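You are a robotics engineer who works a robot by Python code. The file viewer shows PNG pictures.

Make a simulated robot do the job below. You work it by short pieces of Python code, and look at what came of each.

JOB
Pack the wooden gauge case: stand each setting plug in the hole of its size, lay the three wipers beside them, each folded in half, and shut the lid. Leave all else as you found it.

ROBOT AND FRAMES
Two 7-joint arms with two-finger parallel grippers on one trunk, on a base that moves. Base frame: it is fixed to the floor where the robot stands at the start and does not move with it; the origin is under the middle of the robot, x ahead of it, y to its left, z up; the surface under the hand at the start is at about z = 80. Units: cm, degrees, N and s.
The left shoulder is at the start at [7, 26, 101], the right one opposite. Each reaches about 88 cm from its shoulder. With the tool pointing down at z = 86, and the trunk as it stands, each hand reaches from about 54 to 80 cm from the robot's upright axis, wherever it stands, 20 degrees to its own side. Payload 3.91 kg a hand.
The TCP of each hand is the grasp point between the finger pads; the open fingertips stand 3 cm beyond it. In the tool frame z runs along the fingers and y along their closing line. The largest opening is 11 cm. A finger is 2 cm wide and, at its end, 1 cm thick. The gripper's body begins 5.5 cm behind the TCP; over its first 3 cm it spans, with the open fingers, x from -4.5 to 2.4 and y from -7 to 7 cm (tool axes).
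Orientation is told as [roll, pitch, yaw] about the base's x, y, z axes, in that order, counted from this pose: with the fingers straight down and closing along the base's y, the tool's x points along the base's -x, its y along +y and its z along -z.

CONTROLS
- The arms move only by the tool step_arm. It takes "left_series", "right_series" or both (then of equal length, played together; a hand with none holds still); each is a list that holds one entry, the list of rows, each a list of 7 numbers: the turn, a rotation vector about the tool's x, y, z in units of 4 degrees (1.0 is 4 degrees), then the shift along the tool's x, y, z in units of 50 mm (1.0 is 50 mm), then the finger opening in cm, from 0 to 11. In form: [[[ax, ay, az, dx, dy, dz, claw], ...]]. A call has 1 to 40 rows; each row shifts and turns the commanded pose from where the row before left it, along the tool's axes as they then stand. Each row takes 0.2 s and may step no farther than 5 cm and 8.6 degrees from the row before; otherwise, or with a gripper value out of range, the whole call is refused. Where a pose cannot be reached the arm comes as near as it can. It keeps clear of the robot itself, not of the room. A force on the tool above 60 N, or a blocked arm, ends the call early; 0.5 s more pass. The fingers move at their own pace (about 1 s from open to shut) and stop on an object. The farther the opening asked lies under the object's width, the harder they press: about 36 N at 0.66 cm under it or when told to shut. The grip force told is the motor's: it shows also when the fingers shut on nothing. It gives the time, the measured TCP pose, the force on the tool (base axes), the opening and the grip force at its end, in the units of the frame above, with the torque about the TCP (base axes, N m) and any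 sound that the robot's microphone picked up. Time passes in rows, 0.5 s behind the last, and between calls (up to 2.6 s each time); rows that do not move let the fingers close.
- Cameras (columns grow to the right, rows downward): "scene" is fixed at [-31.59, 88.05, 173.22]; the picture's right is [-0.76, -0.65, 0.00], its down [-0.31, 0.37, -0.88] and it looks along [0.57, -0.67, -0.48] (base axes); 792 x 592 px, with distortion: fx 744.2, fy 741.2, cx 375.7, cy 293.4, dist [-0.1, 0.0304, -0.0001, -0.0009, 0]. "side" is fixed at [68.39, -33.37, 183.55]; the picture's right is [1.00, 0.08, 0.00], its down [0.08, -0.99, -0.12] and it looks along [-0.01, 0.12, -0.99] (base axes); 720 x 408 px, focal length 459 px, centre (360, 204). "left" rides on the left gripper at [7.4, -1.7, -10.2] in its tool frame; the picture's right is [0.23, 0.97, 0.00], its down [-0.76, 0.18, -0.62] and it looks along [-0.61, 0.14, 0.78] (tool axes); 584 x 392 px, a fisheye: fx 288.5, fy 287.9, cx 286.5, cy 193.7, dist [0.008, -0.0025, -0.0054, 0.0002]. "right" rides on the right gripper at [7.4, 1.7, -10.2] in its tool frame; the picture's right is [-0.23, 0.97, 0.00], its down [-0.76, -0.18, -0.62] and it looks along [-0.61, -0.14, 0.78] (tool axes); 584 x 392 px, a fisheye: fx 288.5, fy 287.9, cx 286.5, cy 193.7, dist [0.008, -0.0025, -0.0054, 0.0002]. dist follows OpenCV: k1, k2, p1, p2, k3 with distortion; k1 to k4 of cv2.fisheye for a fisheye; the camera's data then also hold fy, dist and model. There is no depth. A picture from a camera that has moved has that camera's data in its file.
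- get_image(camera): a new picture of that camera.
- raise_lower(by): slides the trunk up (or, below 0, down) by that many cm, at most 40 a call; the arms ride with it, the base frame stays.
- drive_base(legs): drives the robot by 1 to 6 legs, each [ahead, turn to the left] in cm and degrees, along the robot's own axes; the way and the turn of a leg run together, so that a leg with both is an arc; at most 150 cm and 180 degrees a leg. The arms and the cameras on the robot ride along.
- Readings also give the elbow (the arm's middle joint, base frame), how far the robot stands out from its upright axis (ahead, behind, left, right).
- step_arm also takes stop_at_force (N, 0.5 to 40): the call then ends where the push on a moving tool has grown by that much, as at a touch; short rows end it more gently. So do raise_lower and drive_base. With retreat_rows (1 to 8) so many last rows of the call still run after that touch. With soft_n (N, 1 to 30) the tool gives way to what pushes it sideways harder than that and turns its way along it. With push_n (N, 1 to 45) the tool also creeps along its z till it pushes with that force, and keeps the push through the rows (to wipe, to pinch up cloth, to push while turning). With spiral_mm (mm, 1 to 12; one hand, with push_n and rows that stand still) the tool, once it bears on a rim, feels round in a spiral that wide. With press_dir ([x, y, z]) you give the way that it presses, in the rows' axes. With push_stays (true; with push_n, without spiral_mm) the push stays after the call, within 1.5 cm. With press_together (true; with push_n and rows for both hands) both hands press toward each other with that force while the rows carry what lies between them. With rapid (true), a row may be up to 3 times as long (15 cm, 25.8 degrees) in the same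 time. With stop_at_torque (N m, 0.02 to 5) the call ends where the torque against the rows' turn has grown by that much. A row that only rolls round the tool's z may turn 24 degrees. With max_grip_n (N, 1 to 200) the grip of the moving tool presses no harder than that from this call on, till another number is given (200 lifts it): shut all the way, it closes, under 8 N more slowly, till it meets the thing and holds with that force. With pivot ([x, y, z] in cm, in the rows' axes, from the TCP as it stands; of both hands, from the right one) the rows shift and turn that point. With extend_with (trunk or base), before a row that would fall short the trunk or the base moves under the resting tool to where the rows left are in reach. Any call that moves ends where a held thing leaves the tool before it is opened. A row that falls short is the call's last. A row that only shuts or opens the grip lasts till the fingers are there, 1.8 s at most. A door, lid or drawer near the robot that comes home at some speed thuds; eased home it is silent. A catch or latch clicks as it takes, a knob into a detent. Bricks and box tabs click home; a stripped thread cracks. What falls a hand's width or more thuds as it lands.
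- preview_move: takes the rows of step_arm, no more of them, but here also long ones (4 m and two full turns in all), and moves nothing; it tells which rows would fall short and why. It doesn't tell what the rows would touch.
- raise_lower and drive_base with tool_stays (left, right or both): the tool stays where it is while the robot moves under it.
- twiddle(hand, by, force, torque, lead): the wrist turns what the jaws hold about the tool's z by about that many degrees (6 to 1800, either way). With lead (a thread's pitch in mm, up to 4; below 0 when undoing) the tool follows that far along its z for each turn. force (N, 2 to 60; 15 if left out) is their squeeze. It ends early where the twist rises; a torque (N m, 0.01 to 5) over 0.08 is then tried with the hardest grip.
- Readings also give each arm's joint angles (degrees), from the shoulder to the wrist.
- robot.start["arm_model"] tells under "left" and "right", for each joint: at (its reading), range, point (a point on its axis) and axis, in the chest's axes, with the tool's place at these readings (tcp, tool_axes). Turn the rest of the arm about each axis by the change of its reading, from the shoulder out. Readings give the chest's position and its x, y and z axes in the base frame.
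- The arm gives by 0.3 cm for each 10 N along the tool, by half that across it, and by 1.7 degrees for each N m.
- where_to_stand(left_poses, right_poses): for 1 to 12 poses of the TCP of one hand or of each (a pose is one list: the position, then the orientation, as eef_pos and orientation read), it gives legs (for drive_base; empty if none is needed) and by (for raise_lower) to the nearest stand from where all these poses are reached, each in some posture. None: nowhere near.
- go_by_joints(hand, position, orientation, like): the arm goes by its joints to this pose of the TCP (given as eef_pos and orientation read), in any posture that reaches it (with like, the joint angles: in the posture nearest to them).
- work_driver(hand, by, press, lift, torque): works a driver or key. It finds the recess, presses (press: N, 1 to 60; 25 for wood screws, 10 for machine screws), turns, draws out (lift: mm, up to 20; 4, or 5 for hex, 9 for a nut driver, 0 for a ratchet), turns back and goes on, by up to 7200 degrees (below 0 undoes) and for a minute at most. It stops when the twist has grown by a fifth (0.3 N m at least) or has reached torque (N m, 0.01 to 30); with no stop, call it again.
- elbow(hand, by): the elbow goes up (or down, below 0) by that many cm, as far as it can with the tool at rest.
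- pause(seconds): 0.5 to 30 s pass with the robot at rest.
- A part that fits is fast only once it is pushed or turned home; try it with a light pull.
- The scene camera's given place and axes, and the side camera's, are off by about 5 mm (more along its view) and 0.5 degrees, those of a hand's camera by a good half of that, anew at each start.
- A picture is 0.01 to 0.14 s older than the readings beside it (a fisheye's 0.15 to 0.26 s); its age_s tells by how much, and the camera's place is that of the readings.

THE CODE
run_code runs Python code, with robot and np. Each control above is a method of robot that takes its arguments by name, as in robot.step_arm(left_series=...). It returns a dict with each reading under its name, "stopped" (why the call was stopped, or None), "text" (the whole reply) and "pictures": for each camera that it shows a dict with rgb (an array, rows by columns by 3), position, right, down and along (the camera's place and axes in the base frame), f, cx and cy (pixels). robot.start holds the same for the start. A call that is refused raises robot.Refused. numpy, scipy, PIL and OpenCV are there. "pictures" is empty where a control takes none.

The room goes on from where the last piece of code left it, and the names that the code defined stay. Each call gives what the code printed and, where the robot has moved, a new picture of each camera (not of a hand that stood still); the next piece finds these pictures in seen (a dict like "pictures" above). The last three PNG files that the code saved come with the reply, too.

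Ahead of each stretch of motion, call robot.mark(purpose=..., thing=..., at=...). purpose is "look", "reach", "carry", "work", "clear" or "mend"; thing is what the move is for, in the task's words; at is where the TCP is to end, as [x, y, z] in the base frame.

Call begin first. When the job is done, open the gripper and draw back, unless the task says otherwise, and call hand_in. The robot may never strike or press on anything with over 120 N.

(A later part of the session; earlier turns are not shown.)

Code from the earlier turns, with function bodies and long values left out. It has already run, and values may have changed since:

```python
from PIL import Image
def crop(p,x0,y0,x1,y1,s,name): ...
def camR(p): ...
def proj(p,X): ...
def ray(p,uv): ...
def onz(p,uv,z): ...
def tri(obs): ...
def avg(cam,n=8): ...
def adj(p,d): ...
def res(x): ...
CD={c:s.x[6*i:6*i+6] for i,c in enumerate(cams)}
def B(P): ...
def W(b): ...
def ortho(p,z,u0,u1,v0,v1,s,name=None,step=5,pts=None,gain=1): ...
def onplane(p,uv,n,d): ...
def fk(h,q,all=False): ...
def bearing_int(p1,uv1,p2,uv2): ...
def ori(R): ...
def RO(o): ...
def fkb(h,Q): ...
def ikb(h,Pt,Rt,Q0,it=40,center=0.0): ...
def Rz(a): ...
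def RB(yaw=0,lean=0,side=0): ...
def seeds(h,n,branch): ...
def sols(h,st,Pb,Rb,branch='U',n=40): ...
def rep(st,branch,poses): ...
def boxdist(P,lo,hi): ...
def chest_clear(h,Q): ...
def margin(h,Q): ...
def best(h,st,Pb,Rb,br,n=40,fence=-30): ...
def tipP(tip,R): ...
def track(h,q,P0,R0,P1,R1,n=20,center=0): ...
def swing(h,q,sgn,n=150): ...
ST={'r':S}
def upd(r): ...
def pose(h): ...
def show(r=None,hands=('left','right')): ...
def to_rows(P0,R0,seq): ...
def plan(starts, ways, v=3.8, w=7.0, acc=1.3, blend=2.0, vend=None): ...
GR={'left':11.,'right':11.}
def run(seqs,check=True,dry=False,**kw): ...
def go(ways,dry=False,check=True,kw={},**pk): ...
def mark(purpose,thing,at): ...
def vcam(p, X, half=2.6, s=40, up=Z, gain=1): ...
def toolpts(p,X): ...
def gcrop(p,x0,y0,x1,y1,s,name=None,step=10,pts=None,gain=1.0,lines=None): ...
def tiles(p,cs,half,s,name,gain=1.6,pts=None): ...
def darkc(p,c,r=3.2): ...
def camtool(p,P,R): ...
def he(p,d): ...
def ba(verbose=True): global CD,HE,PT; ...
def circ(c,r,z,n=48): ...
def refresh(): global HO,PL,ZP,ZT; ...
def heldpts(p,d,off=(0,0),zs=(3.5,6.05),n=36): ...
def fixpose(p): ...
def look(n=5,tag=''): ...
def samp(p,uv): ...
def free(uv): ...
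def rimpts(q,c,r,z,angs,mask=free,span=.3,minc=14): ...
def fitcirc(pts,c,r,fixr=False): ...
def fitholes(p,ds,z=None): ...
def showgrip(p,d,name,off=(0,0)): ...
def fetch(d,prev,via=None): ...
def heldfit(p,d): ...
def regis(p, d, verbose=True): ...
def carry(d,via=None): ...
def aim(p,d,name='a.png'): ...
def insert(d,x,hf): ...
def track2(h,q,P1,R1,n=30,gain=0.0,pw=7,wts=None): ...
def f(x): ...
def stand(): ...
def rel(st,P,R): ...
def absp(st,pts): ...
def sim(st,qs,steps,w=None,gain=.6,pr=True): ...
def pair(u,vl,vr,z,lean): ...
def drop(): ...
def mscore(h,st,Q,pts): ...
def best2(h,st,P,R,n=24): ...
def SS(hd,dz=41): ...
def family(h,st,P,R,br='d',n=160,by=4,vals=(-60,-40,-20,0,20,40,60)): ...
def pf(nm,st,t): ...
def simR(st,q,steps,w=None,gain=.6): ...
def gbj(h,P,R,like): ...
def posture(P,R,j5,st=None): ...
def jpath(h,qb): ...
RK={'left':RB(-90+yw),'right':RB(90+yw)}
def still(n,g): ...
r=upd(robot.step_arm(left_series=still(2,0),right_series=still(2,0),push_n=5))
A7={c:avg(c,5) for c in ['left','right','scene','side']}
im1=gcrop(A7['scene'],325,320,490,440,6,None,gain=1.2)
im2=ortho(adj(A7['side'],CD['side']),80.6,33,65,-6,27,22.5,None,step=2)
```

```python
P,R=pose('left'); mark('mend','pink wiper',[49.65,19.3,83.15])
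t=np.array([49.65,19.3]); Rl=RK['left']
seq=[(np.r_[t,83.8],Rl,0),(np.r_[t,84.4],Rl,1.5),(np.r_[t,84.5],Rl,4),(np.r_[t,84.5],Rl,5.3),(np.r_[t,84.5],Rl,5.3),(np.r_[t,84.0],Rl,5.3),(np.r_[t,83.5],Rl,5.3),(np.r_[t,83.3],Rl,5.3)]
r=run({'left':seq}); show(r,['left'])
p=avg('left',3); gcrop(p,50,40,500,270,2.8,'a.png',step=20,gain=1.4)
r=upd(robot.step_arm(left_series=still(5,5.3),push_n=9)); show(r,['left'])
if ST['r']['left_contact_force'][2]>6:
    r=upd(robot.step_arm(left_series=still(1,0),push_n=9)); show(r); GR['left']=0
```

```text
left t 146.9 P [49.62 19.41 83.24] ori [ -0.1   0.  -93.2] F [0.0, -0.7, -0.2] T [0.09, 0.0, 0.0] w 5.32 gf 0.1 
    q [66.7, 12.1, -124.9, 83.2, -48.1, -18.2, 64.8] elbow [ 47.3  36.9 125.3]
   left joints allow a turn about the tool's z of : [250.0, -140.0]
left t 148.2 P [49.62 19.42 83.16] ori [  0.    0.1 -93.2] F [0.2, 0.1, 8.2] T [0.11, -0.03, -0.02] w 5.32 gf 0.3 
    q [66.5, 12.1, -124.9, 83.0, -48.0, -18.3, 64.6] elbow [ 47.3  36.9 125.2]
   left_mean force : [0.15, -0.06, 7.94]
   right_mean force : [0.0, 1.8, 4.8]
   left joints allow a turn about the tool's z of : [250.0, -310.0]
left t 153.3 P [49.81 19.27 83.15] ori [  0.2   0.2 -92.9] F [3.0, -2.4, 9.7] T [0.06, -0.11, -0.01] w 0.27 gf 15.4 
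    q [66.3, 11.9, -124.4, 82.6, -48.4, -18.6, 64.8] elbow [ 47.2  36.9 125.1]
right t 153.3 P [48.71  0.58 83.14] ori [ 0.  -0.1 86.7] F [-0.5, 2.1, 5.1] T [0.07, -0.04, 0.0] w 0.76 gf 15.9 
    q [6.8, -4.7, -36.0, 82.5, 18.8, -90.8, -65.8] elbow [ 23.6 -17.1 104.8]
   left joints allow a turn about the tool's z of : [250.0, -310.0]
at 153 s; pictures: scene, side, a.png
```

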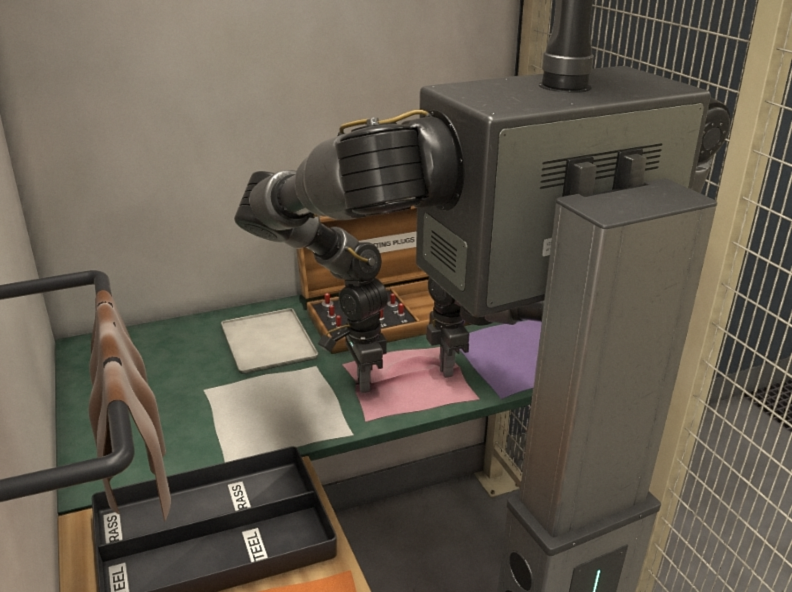

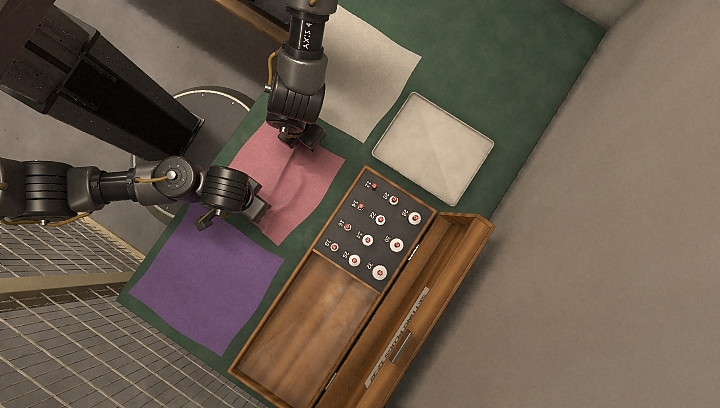

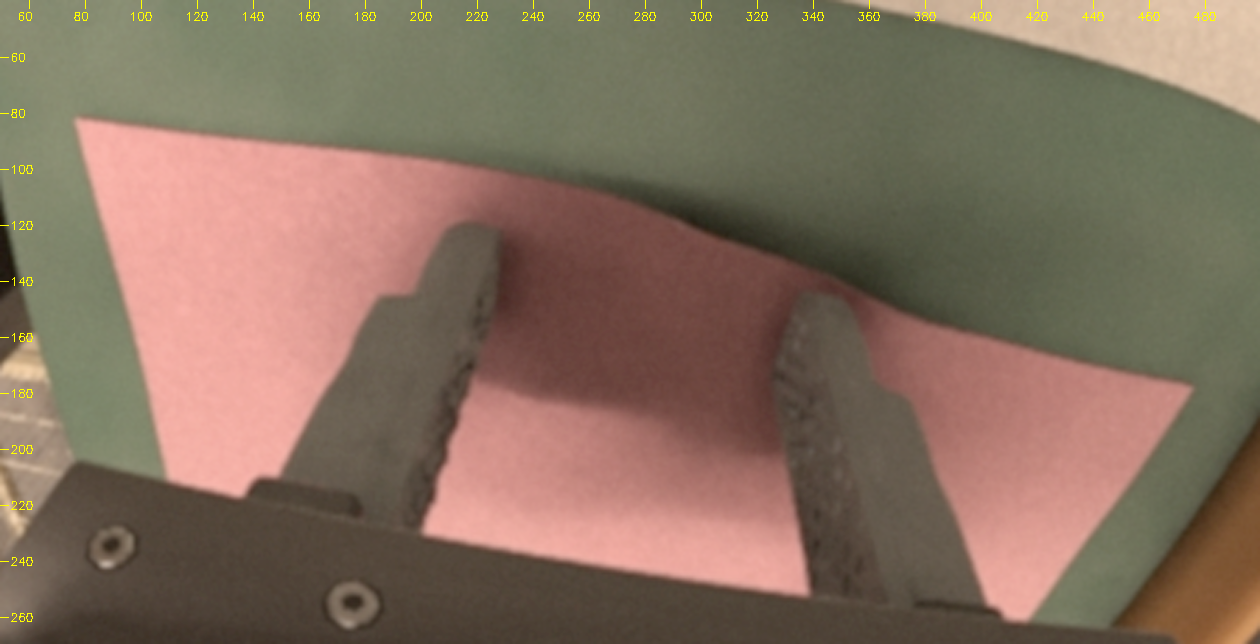

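```python
def clothviews(u0,u1,v0,v1,sbox,names=('a.png','b.png','c.png')):
    A={c:avg(c,4) for c in ['left','right','scene','side']}
    gcrop(A['left'],50,20,520,270,2.6,names[0],step=20,gain=1.4)
    gcrop(A['right'],60,20,530,270,2.6,names[1],step=20,gain=1.4)
    s=720/(sbox[3]-sbox[1]); im1=gcrop(A['scene'],*sbox,s,None,gain=1.2); im2=ortho(adj(A['side'],CD['side']),80.6,u0,u1,v0,v1,720/(u1-u0),None,step=2)
    n=min(len(im1),len(im2)); Image.fromarray(np.hstack([im1[:n],im2[:n]])).save(names[2]); return A
A7=clothviews(33,65,-6,27,(325,320,490,440))
```

```text
at 153 s; pictures: a.png, b.png, c.png
```

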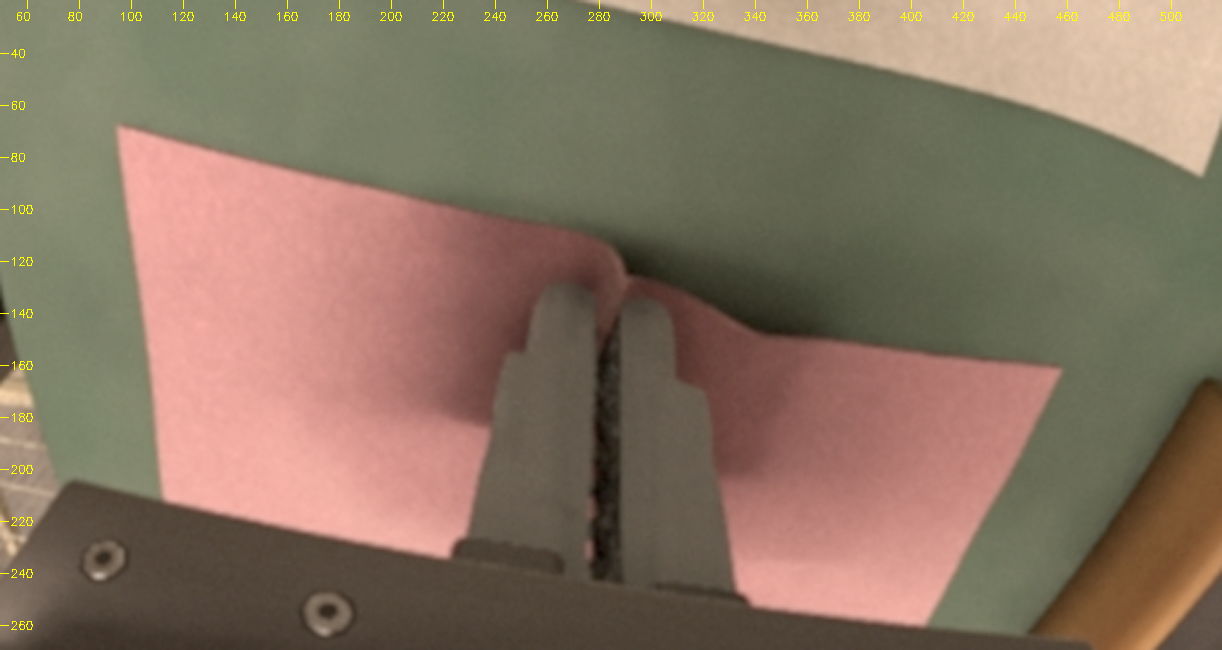

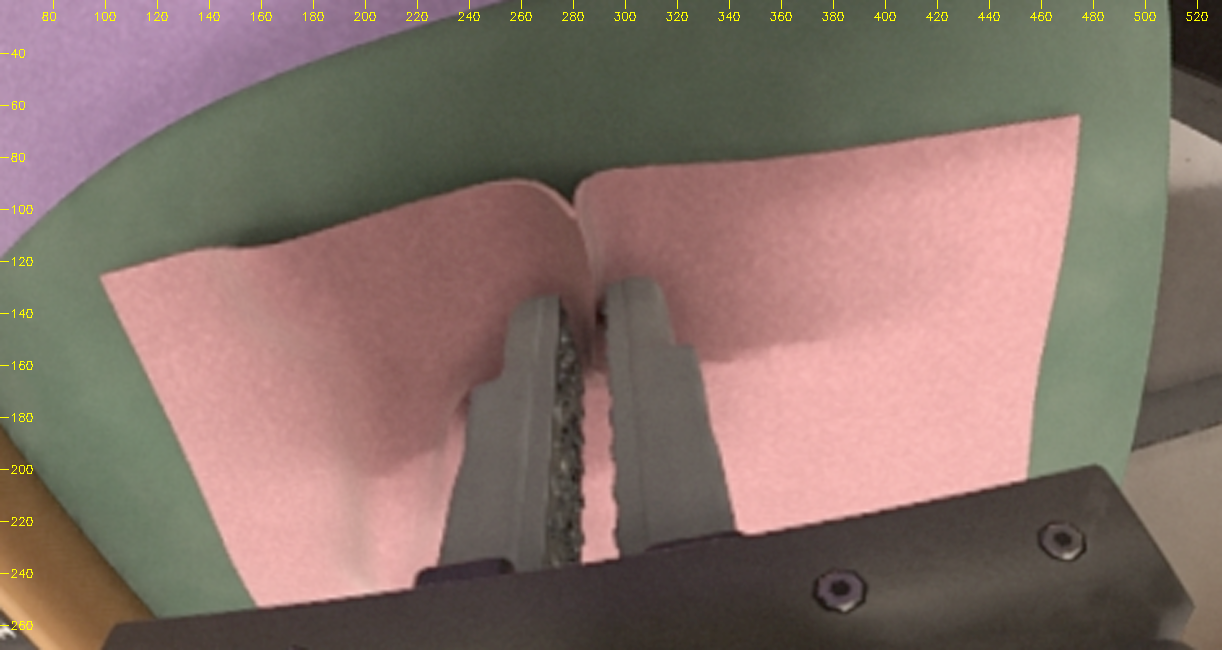

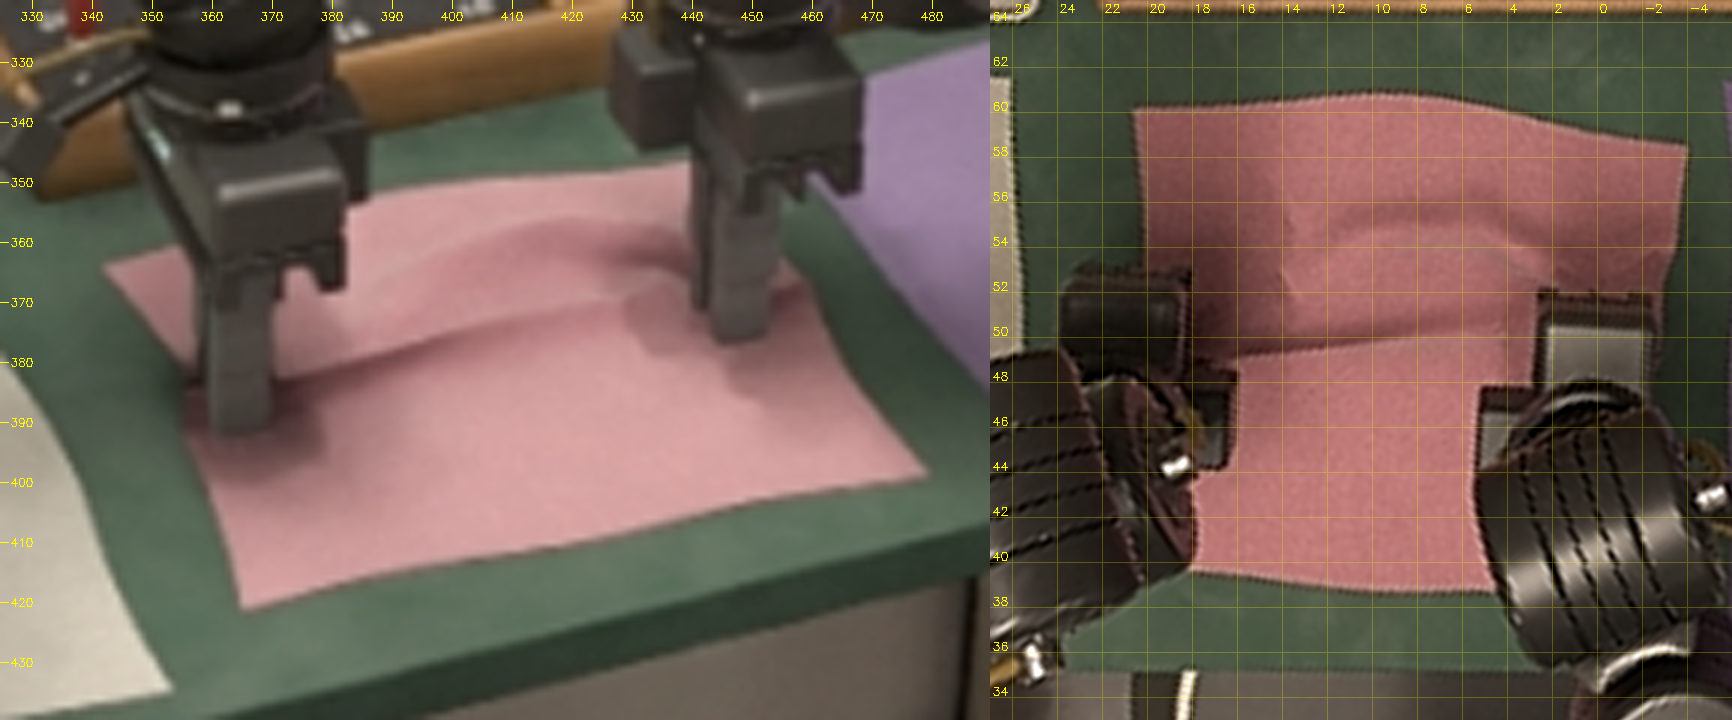

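```python
def two(u,vl,vr,z,lean,g=0,yaw=0,du=0):
    Rl,Rr=RB(-90+yaw,lean),RB(90+yaw,lean)
    return {'left':(tipP([u+du,vl,z],Rl),Rl,g),'right':(tipP([u-du,vr,z],Rr),Rr,g)}
def ways2(*ts): return {h:[t[h] for t in ts] for h in('left','right')}
mark('work','pink wiper',[53,19.7,98.8])
wy=ways2(two(49.3,19.4,.4,86,0,yaw=-3,du=.5),two(53,19.8,.0,96,18))
r=go(wy,v=2.2,acc=.6,vend=.6); show(r)
```

```text
left t 156.0 P [52.06 19.91 98.54] ori [ 17.6  -0.3 -90. ] F [-0.9, -2.3, -0.2] T [0.01, 0.04, 0.0] w 0.27 gf 15.4 
    q [81.8, 17.8, -120.0, 113.9, -62.3, -37.5, 89.7] elbow [ 49.6  40.7 135. ]
right t 156.0 P [52.14  0.01 98.6 ] ori [-17.9   0.2  90.4] F [0.8, 2.0, 0.1] T [0.08, -0.02, 0.02] w 0.23 gf 36.0 
    q [17.9, 8.1, -53.4, 110.4, 16.1, -105.4, -49.1] elbow [ 30.6 -24.5 106.4]
   left joints allow a turn about the tool's z of : [270.0, -80.0]
   right joints allow a turn about the tool's z of : [10.0, -140.0]
at 156 s; pictures: scene, right, left, side
```

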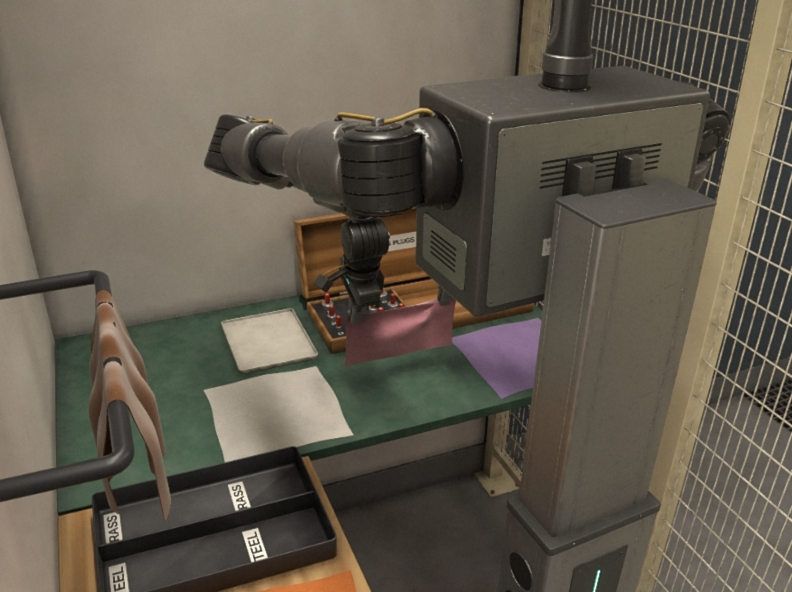

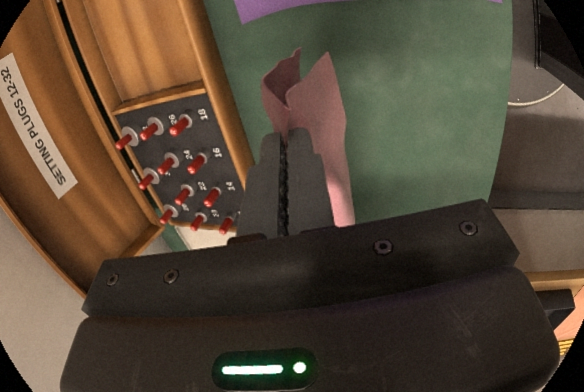

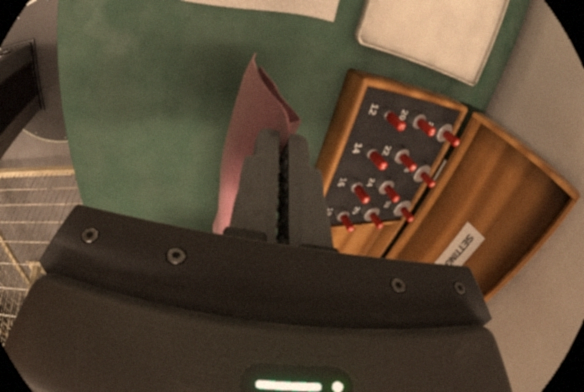

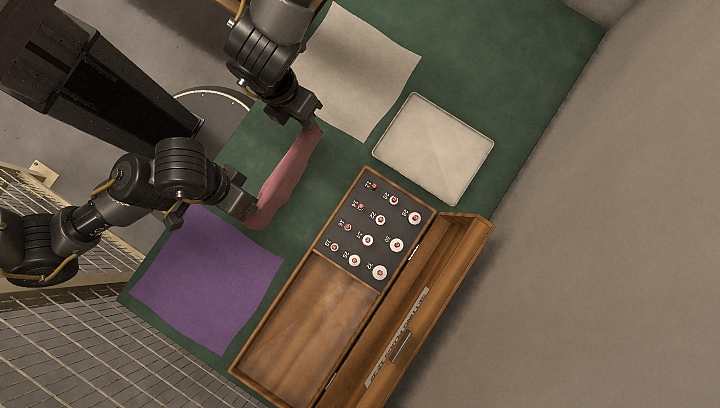

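```python
def snap(n=4):
    A={c:avg(c,n) for c in ['left','right','scene','side']}
    for h in('left','right'): A[h]['P'],A[h]['R']=pose(h); A[h]=he(A[h],CD[h])
    for c in('scene','side'): A[c]=adj(A[c],CD[c])
    return A
A=snap()
im=[gcrop(A['left'],200,35,330,240,4,None,gain=1.5),gcrop(A['right'],240,35,370,240,4,None,gain=1.5)]
Image.fromarray(np.hstack(im)).save('a.png')
gcrop(A['scene'],330,280,470,380,8,'b.png',gain=1.4); gcrop(A['side'],225,105,345,240,7,'c.png',gain=1.4)
```

```text
at 158 s; pictures: a.png, b.png, c.png
```

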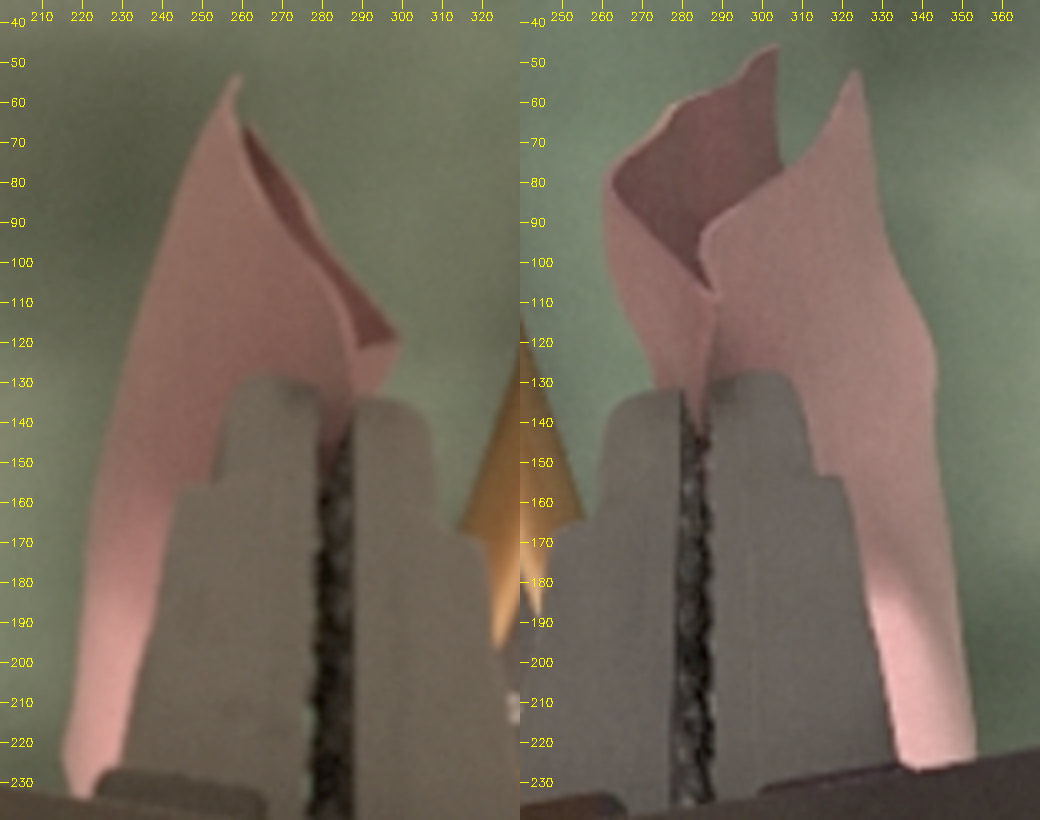

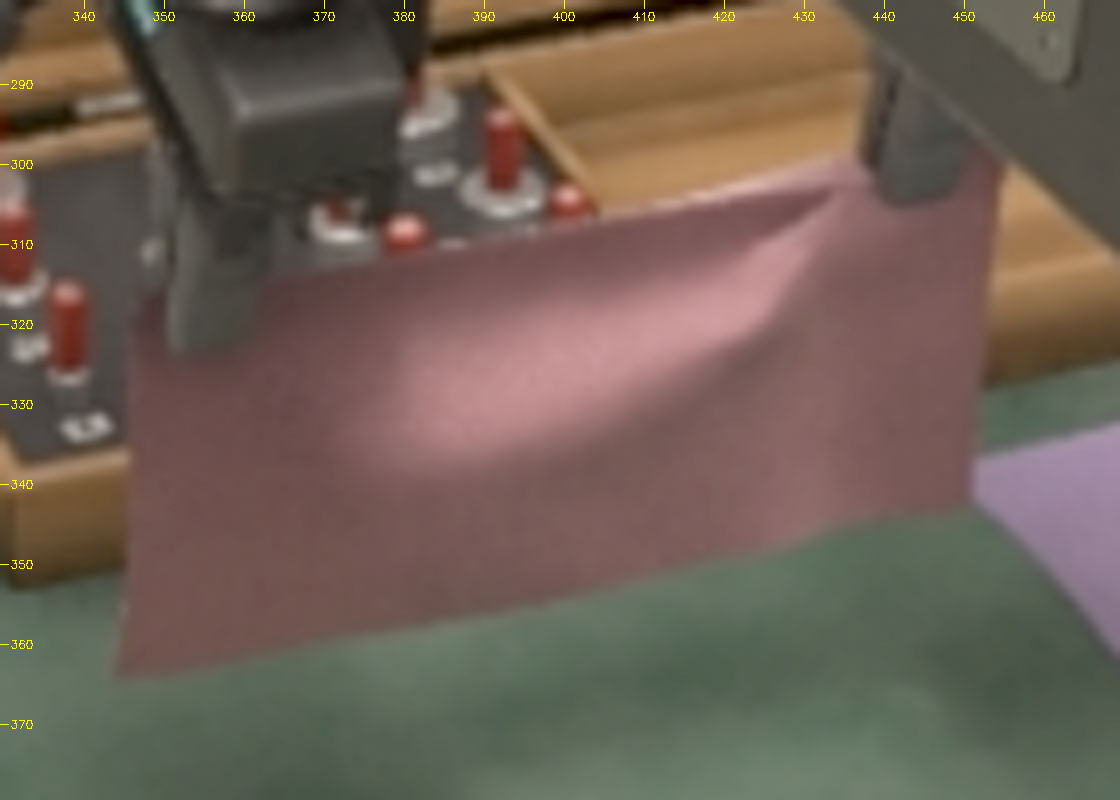

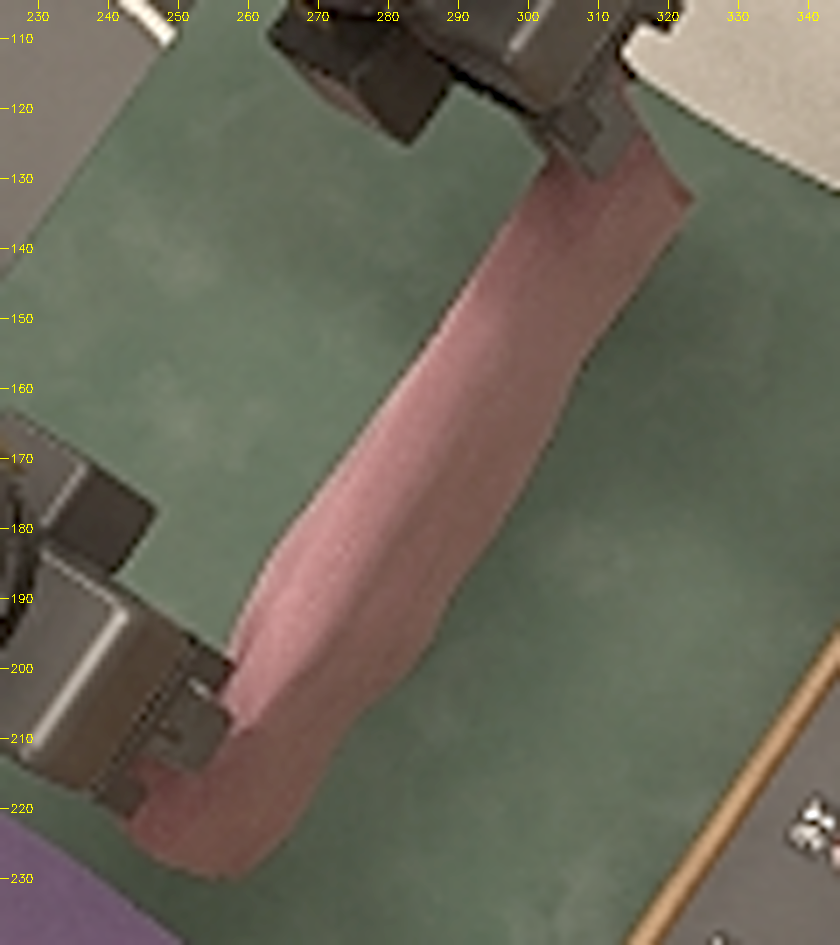

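```python
X,e=tri([(A['left'],(259.5,53)),(A['scene'],(343.7,364.7))]); print('near-left',B(X),e)
X,e=tri([(A['right'],(323.5,51.5)),(A['scene'],(451,342.5))]); print('near-right',B(X),e)
X,e=tri([(A['left'],(260,62)),(A['side'],(323.7,133))]); print('far-left?',B(X),e)
print('far-right on z=85.5',B(onz(A['right'],[(304,45.5)],85.5)), 'edge apex',B(onz(A['right'],[(288,110)],96.5)),B(onz(A['left'],[(289,122)],96.5)))
show(); print(stand())
```

```text
near-left [53.951 22.366 84.76 ] [array([-0.6,  1.4]), array([-0.6,  0.1])]
near-right [52.669 -2.355 85.217] [array([-1.5,  2.5]), array([1. , 0.4])]
far-left? [53.864 22.019 85.919] [array([ 0.2, -0.1]), array([-0.1,  0. ])]
far-right on z=85.5 [[53.908 -3.307 85.5  ]] edge apex [[51.988 -2.327 96.5  ]] [[52.858 21.911 96.5  ]]
left t 156.0 P [52.06 19.91 98.54] ori [ 17.6  -0.3 -90. ] F [-0.9, -2.3, -0.2] T [0.01, 0.04, 0.0] w 0.27 gf 15.4 
    q [81.8, 17.8, -120.0, 113.9, -62.3, -37.5, 89.7] elbow [ 49.6  40.7 135. ]
right t 156.0 P [52.14  0.01 98.6 ] ori [-17.9   0.2  90.4] F [0.8, 2.0, 0.1] T [0.08, -0.02, 0.02] w 0.23 gf 36.0 
    q [17.9, 8.1, -53.4, 110.4, 16.1, -105.4, -49.1] elbow [ 30.6 -24.5 106.4]
(np.float64(8.502540884836748), np.float64(3.159999762923968), 3.6000000000000014, np.float64(40.81))
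at 158 s; pictures: none, as the robot has not moved
```

```python
def twoc(cu,cv,z,lean,sp=19.5,g=0,yaw=0):
    out={}
    for h,s_,y0 in(('left',1,-90),('right',-1,90)):
        R=Rz(yaw)@RB(y0,lean); tip=np.array([cu,cv,z])+s_*sp/2*Rz(yaw)[:,1]; out[h]=(tipP(tip,R),R,g)
    return out
def tl(t): return [(h,t[h][0],t[h][1]) for h in t]
def qnow(): return {h:ST['r'][h+'_joint angles'] for h in('left','right')}
st=stand(); print(ST['r']['stands out'])
def turned(st,t,a):
    c=np.array([st[0],st[1],0]); return {h:(Rz(a)@(t[h][0]-c)+c,Rz(a)@t[h][1],t[h][2]) for h in t}
t1=twoc(60,0.5,98,25,yaw=17); s2=(st[0],st[1],st[2]-17,st[3]); t2=turned(st,t1,-17); print(t2['left'][0],t2['right'][0])
qq=sim(st,qnow(),[('shift',tl(t1)),('stand',s2),('turned',tl(t2)),('over',tl(twoc(80.5,-15.2,97,30))),('far',tl(twoc(80.5,-15.2,92,30))),('mid',tl(twoc(75,-15.2,88,28))),('near',tl(twoc(70,-15.2,82.5,25)))])
```

```text
[50.0, 28.0, 42.0, 36.0]
[ 55.704  -4.69  100.719] [ 55.704 -24.19  100.719]
shift    | l e0.0 [82, -4, -116, 98, -78, -33, 120] el[51, 26, 135] ch7.3 | r e0.0 [11, 0, -18, 109, 13, -95, -98] el[27, -21, 105] ch7.0
turned   | l e0.0 [83, -4, -117, 98, -77, -33, 120] el[56, 13, 136] ch7.3 | r e0.0 [11, 0, -18, 109, 14, -95, -98] el[19, -25, 105] ch7.0
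over     | l e0.0 [81, -5, -123, 47, -50, -15, 72] el[56, 12, 134] ch7.2 | r e0.0 [45, -11, -4, 47, 7, -63, -101] el[39, -23, 118] ch5.9
far      | l e0.0 [73, -9, -125, 34, -46, -12, 66] el[53, 11, 130] ch6.5 | r e0.0 [47, -11, -3, 34, 5, -51, -99] el[39, -23, 119] ch6.0
mid      | l e0.0 [71, -6, -123, 45, -46, -20, 71] el[53, 12, 128] ch6.8 | r e0.0 [35, -10, -5, 49, 6, -57, -101] el[34, -23, 113] ch5.9
near     | l e0.0 [64, -7, -123, 44, -44, -23, 71] el[52, 12, 124] ch6.4 | r e0.0 [29, -9, -5, 51, 5, -56, -101] el[31, -23, 111] ch5.7
at 158 s; pictures: none, as the robot has not moved
```

```python
mark('carry','pink wiper',[79,-5.45,99.6])
r=go(ways2(t1),v=3,acc=.9); show(r); print(r['stands out'])
assert ST['r']['right_joint angles'][4]>-40
r=upd(robot.drive_base(legs=[[0,-17]])); show(r); print(stand(),r['stands out'])
r=go(ways2(twoc(80,-15.2,97,30)),v=3,acc=.8,vend=.6); show(r)
```

```text
left t 159.9 P [ 55.86   9.46 100.64] ori [ 25.    0.2 -73.1] F [-0.4, -0.8, 0.0] T [0.07, -0.03, 0.04] w 0.27 gf 15.9 
    q [86.0, -6.2, -121.9, 99.0, -72.6, -30.4, 122.0] elbow [ 51.4  25.  137.5]
right t 159.9 P [ 61.57  -9.31 100.66] ori [-25.   -0.1 106.9] F [0.1, 0.2, 0.0] T [0.03, 0.01, -0.01] w 0.23 gf 35.6 
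    q [11.1, -0.4, -17.4, 109.3, 12.5, -95.1, -97.8] elbow [ 27.1 -20.6 105.1]
   left joints allow a turn about the tool's z of : [300.0, -50.0]
   right joints allow a turn about the tool's z of : [300.0, -100.0]
[56.0, 28.0, 32.0, 32.0]
left t 161.5 P [ 55.69  -4.66 100.68] ori [ 25.    0.1 -90.2] F [-0.1, -0.4, -0.1] T [0.02, 0.01, 0.02] w 0.27 gf 15.4 
    q [86.0, -6.2, -121.8, 99.1, -72.7, -30.4, 122.0] elbow [ 55.9  11.5 137.5]
right t 161.5 P [ 55.69 -24.28 100.67] ori [-25.    0.1  89.8] F [0.2, 0.0, -0.3] T [0.03, 0.0, 0.05] w 0.23 gf 36.2 
    q [11.2, -0.4, -17.5, 109.1, 12.4, -95.1, -97.7] elbow [ 19.4 -25.1 105.2]
(np.float64(8.540955148788676), np.float64(3.214993801919403), -13.799999999999997, np.float64(40.69999999999999)) [56.0, 28.0, 32.0, 32.0]
left t 164.5 P [78.46 -5.46 99.57] ori [ 30.   -0.2 -89.8] F [0.0, -0.5, -0.2] T [0.04, 0.02, 0.03] w 0.27 gf 15.4 
    q [81.8, -4.8, -124.6, 49.9, -50.2, -14.8, 75.2] elbow [ 55.9  12.5 134.6]
right t 164.5 P [ 78.54 -24.94  99.61] ori [-29.8  -0.2  90.3] F [0.2, 0.5, -0.1] T [-0.03, 0.04, -0.02] w 0.23 gf 35.5 
    q [43.8, -10.8, -5.3, 49.2, 4.9, -64.1, -98.5] elbow [ 38.1 -23.1 117.1]
   left joints allow a turn about the tool's z of : [260.0, -260.0]
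   right joints allow a turn about the tool's z of : [40.0, -230.0]
at 165 s; pictures: scene, right, left, side
```

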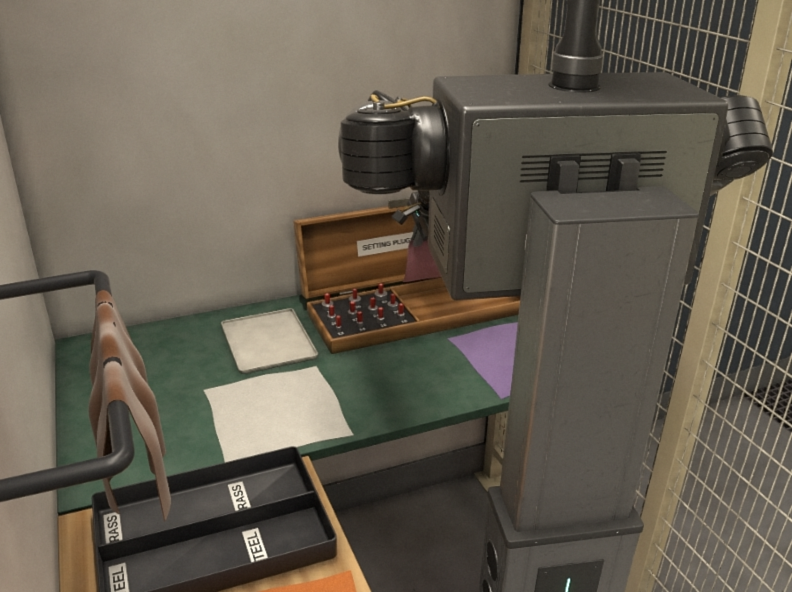

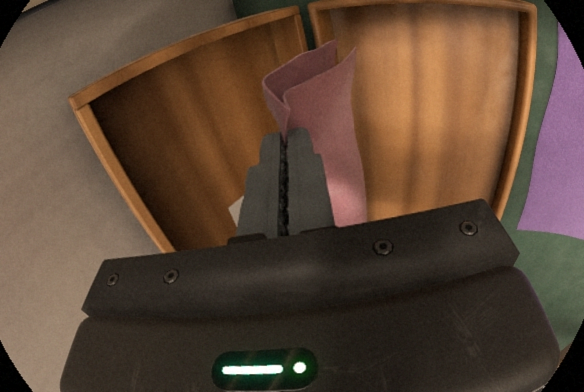

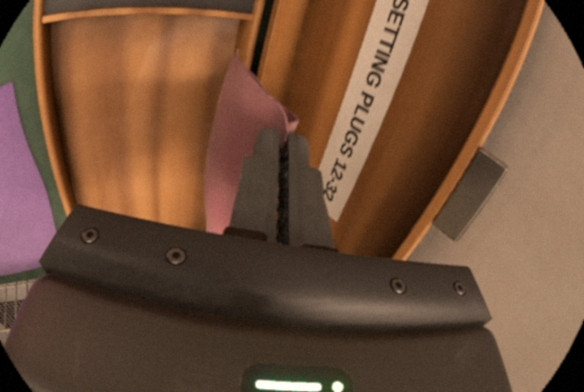

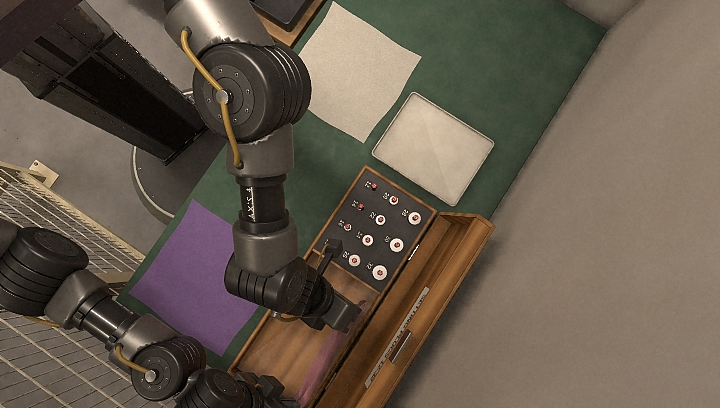

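```python
A=snap()
im=[gcrop(A['left'],190,20,320,240,4,None,gain=1.5),gcrop(A['right'],250,20,380,240,4,None,gain=1.5)]
Image.fromarray(np.hstack(im)).save('a.png')
ortho(A['side'],86.5,64,92,-33,3,30,'b.png',step=2,gain=1.4)
```

```text
at 165 s; pictures: a.png, b.png
```

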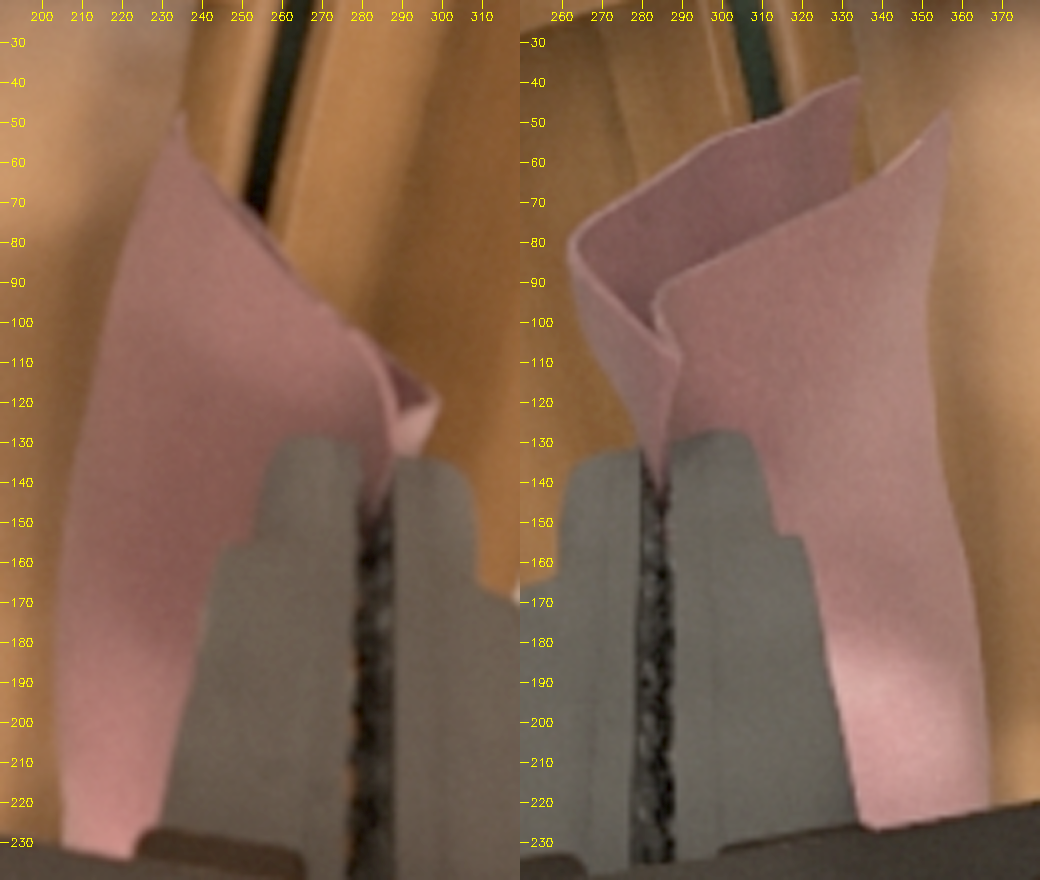

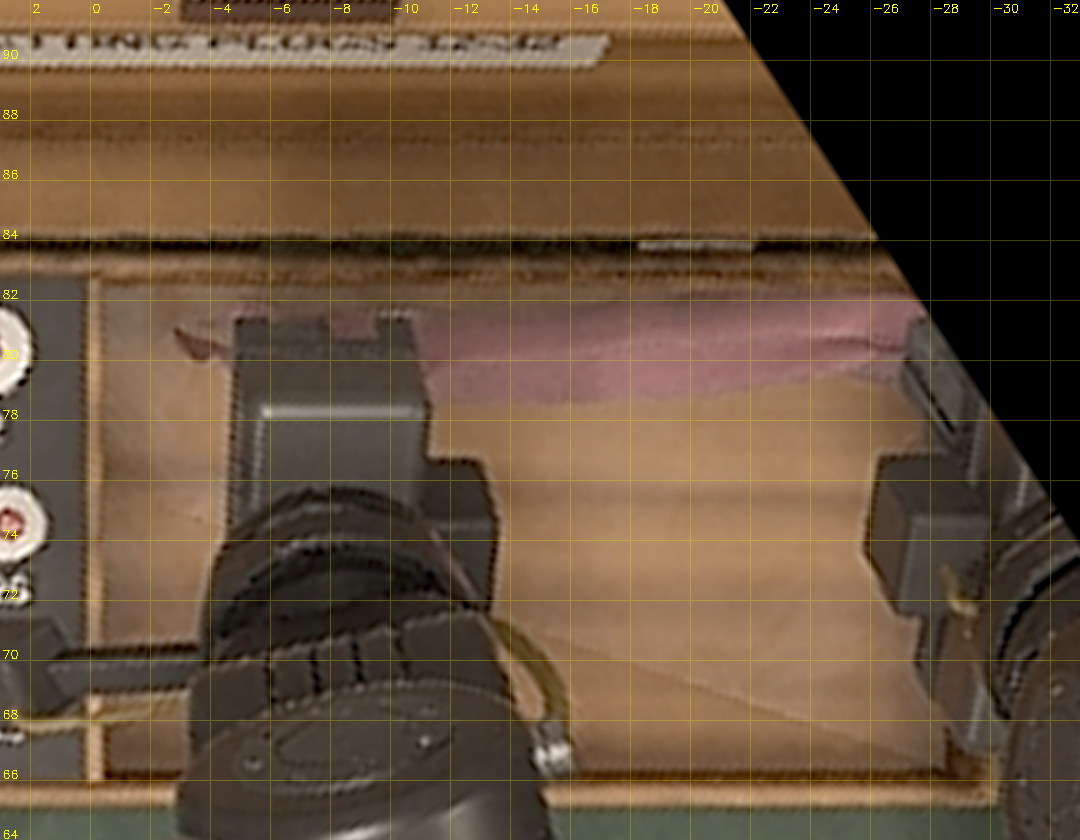

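```python
mark('carry','pink wiper',[68.6,-5.45,85.2])
def laypath(dz=0,du=0,cv=-15.2,sp=19.4):
    return ways2(*[twoc(u+du,cv,z+dz,l,sp) for u,z,l in[(80.2,92.4,30),(78,91.4,29),(75,89.2,27),(72.2,86.2,24),(70.3,83.4,21),(69.6,82.4,20)]])
r=go(laypath(),v=1.6,acc=.5,vend=.4,blend=.8); show(r)
A=snap()
Image.fromarray(np.vstack([gcrop(A['left'],130,0,540,250,2.4,None,gain=1.3,step=20),gcrop(A['right'],40,0,450,250,2.4,None,gain=1.3,step=20)])).save('a.png')
ortho(A['side'],81.6,62,88,-33,3,30,'b.png',step=2,gain=1.3)
```

```text
left t 168.7 P [68.58 -5.39 85.26] ori [ 20.3   0.2 -90. ] F [-0.3, -0.8, -0.3] T [0.04, -0.05, 0.04] w 0.27 gf 15.2 
    q [64.8, -7.6, -121.3, 41.3, -46.6, -16.9, 69.3] elbow [ 51.6  11.6 124.5]
right t 168.7 P [ 68.61 -24.89  85.19] ori [-20.3  -0.1  89.7] F [0.1, 0.2, 0.3] T [-0.01, -0.03, 0.03] w 0.23 gf 36.2 
    q [31.5, -9.0, -6.2, 47.5, 5.6, -59.5, -99.5] elbow [ 32.1 -22.9 111.5]
   left joints allow a turn about the tool's z of : [260.0, -230.0]
   right joints allow a turn about the tool's z of : [20.0, -220.0]
at 169 s; pictures: scene, right, left, side, a.png, b.png
```

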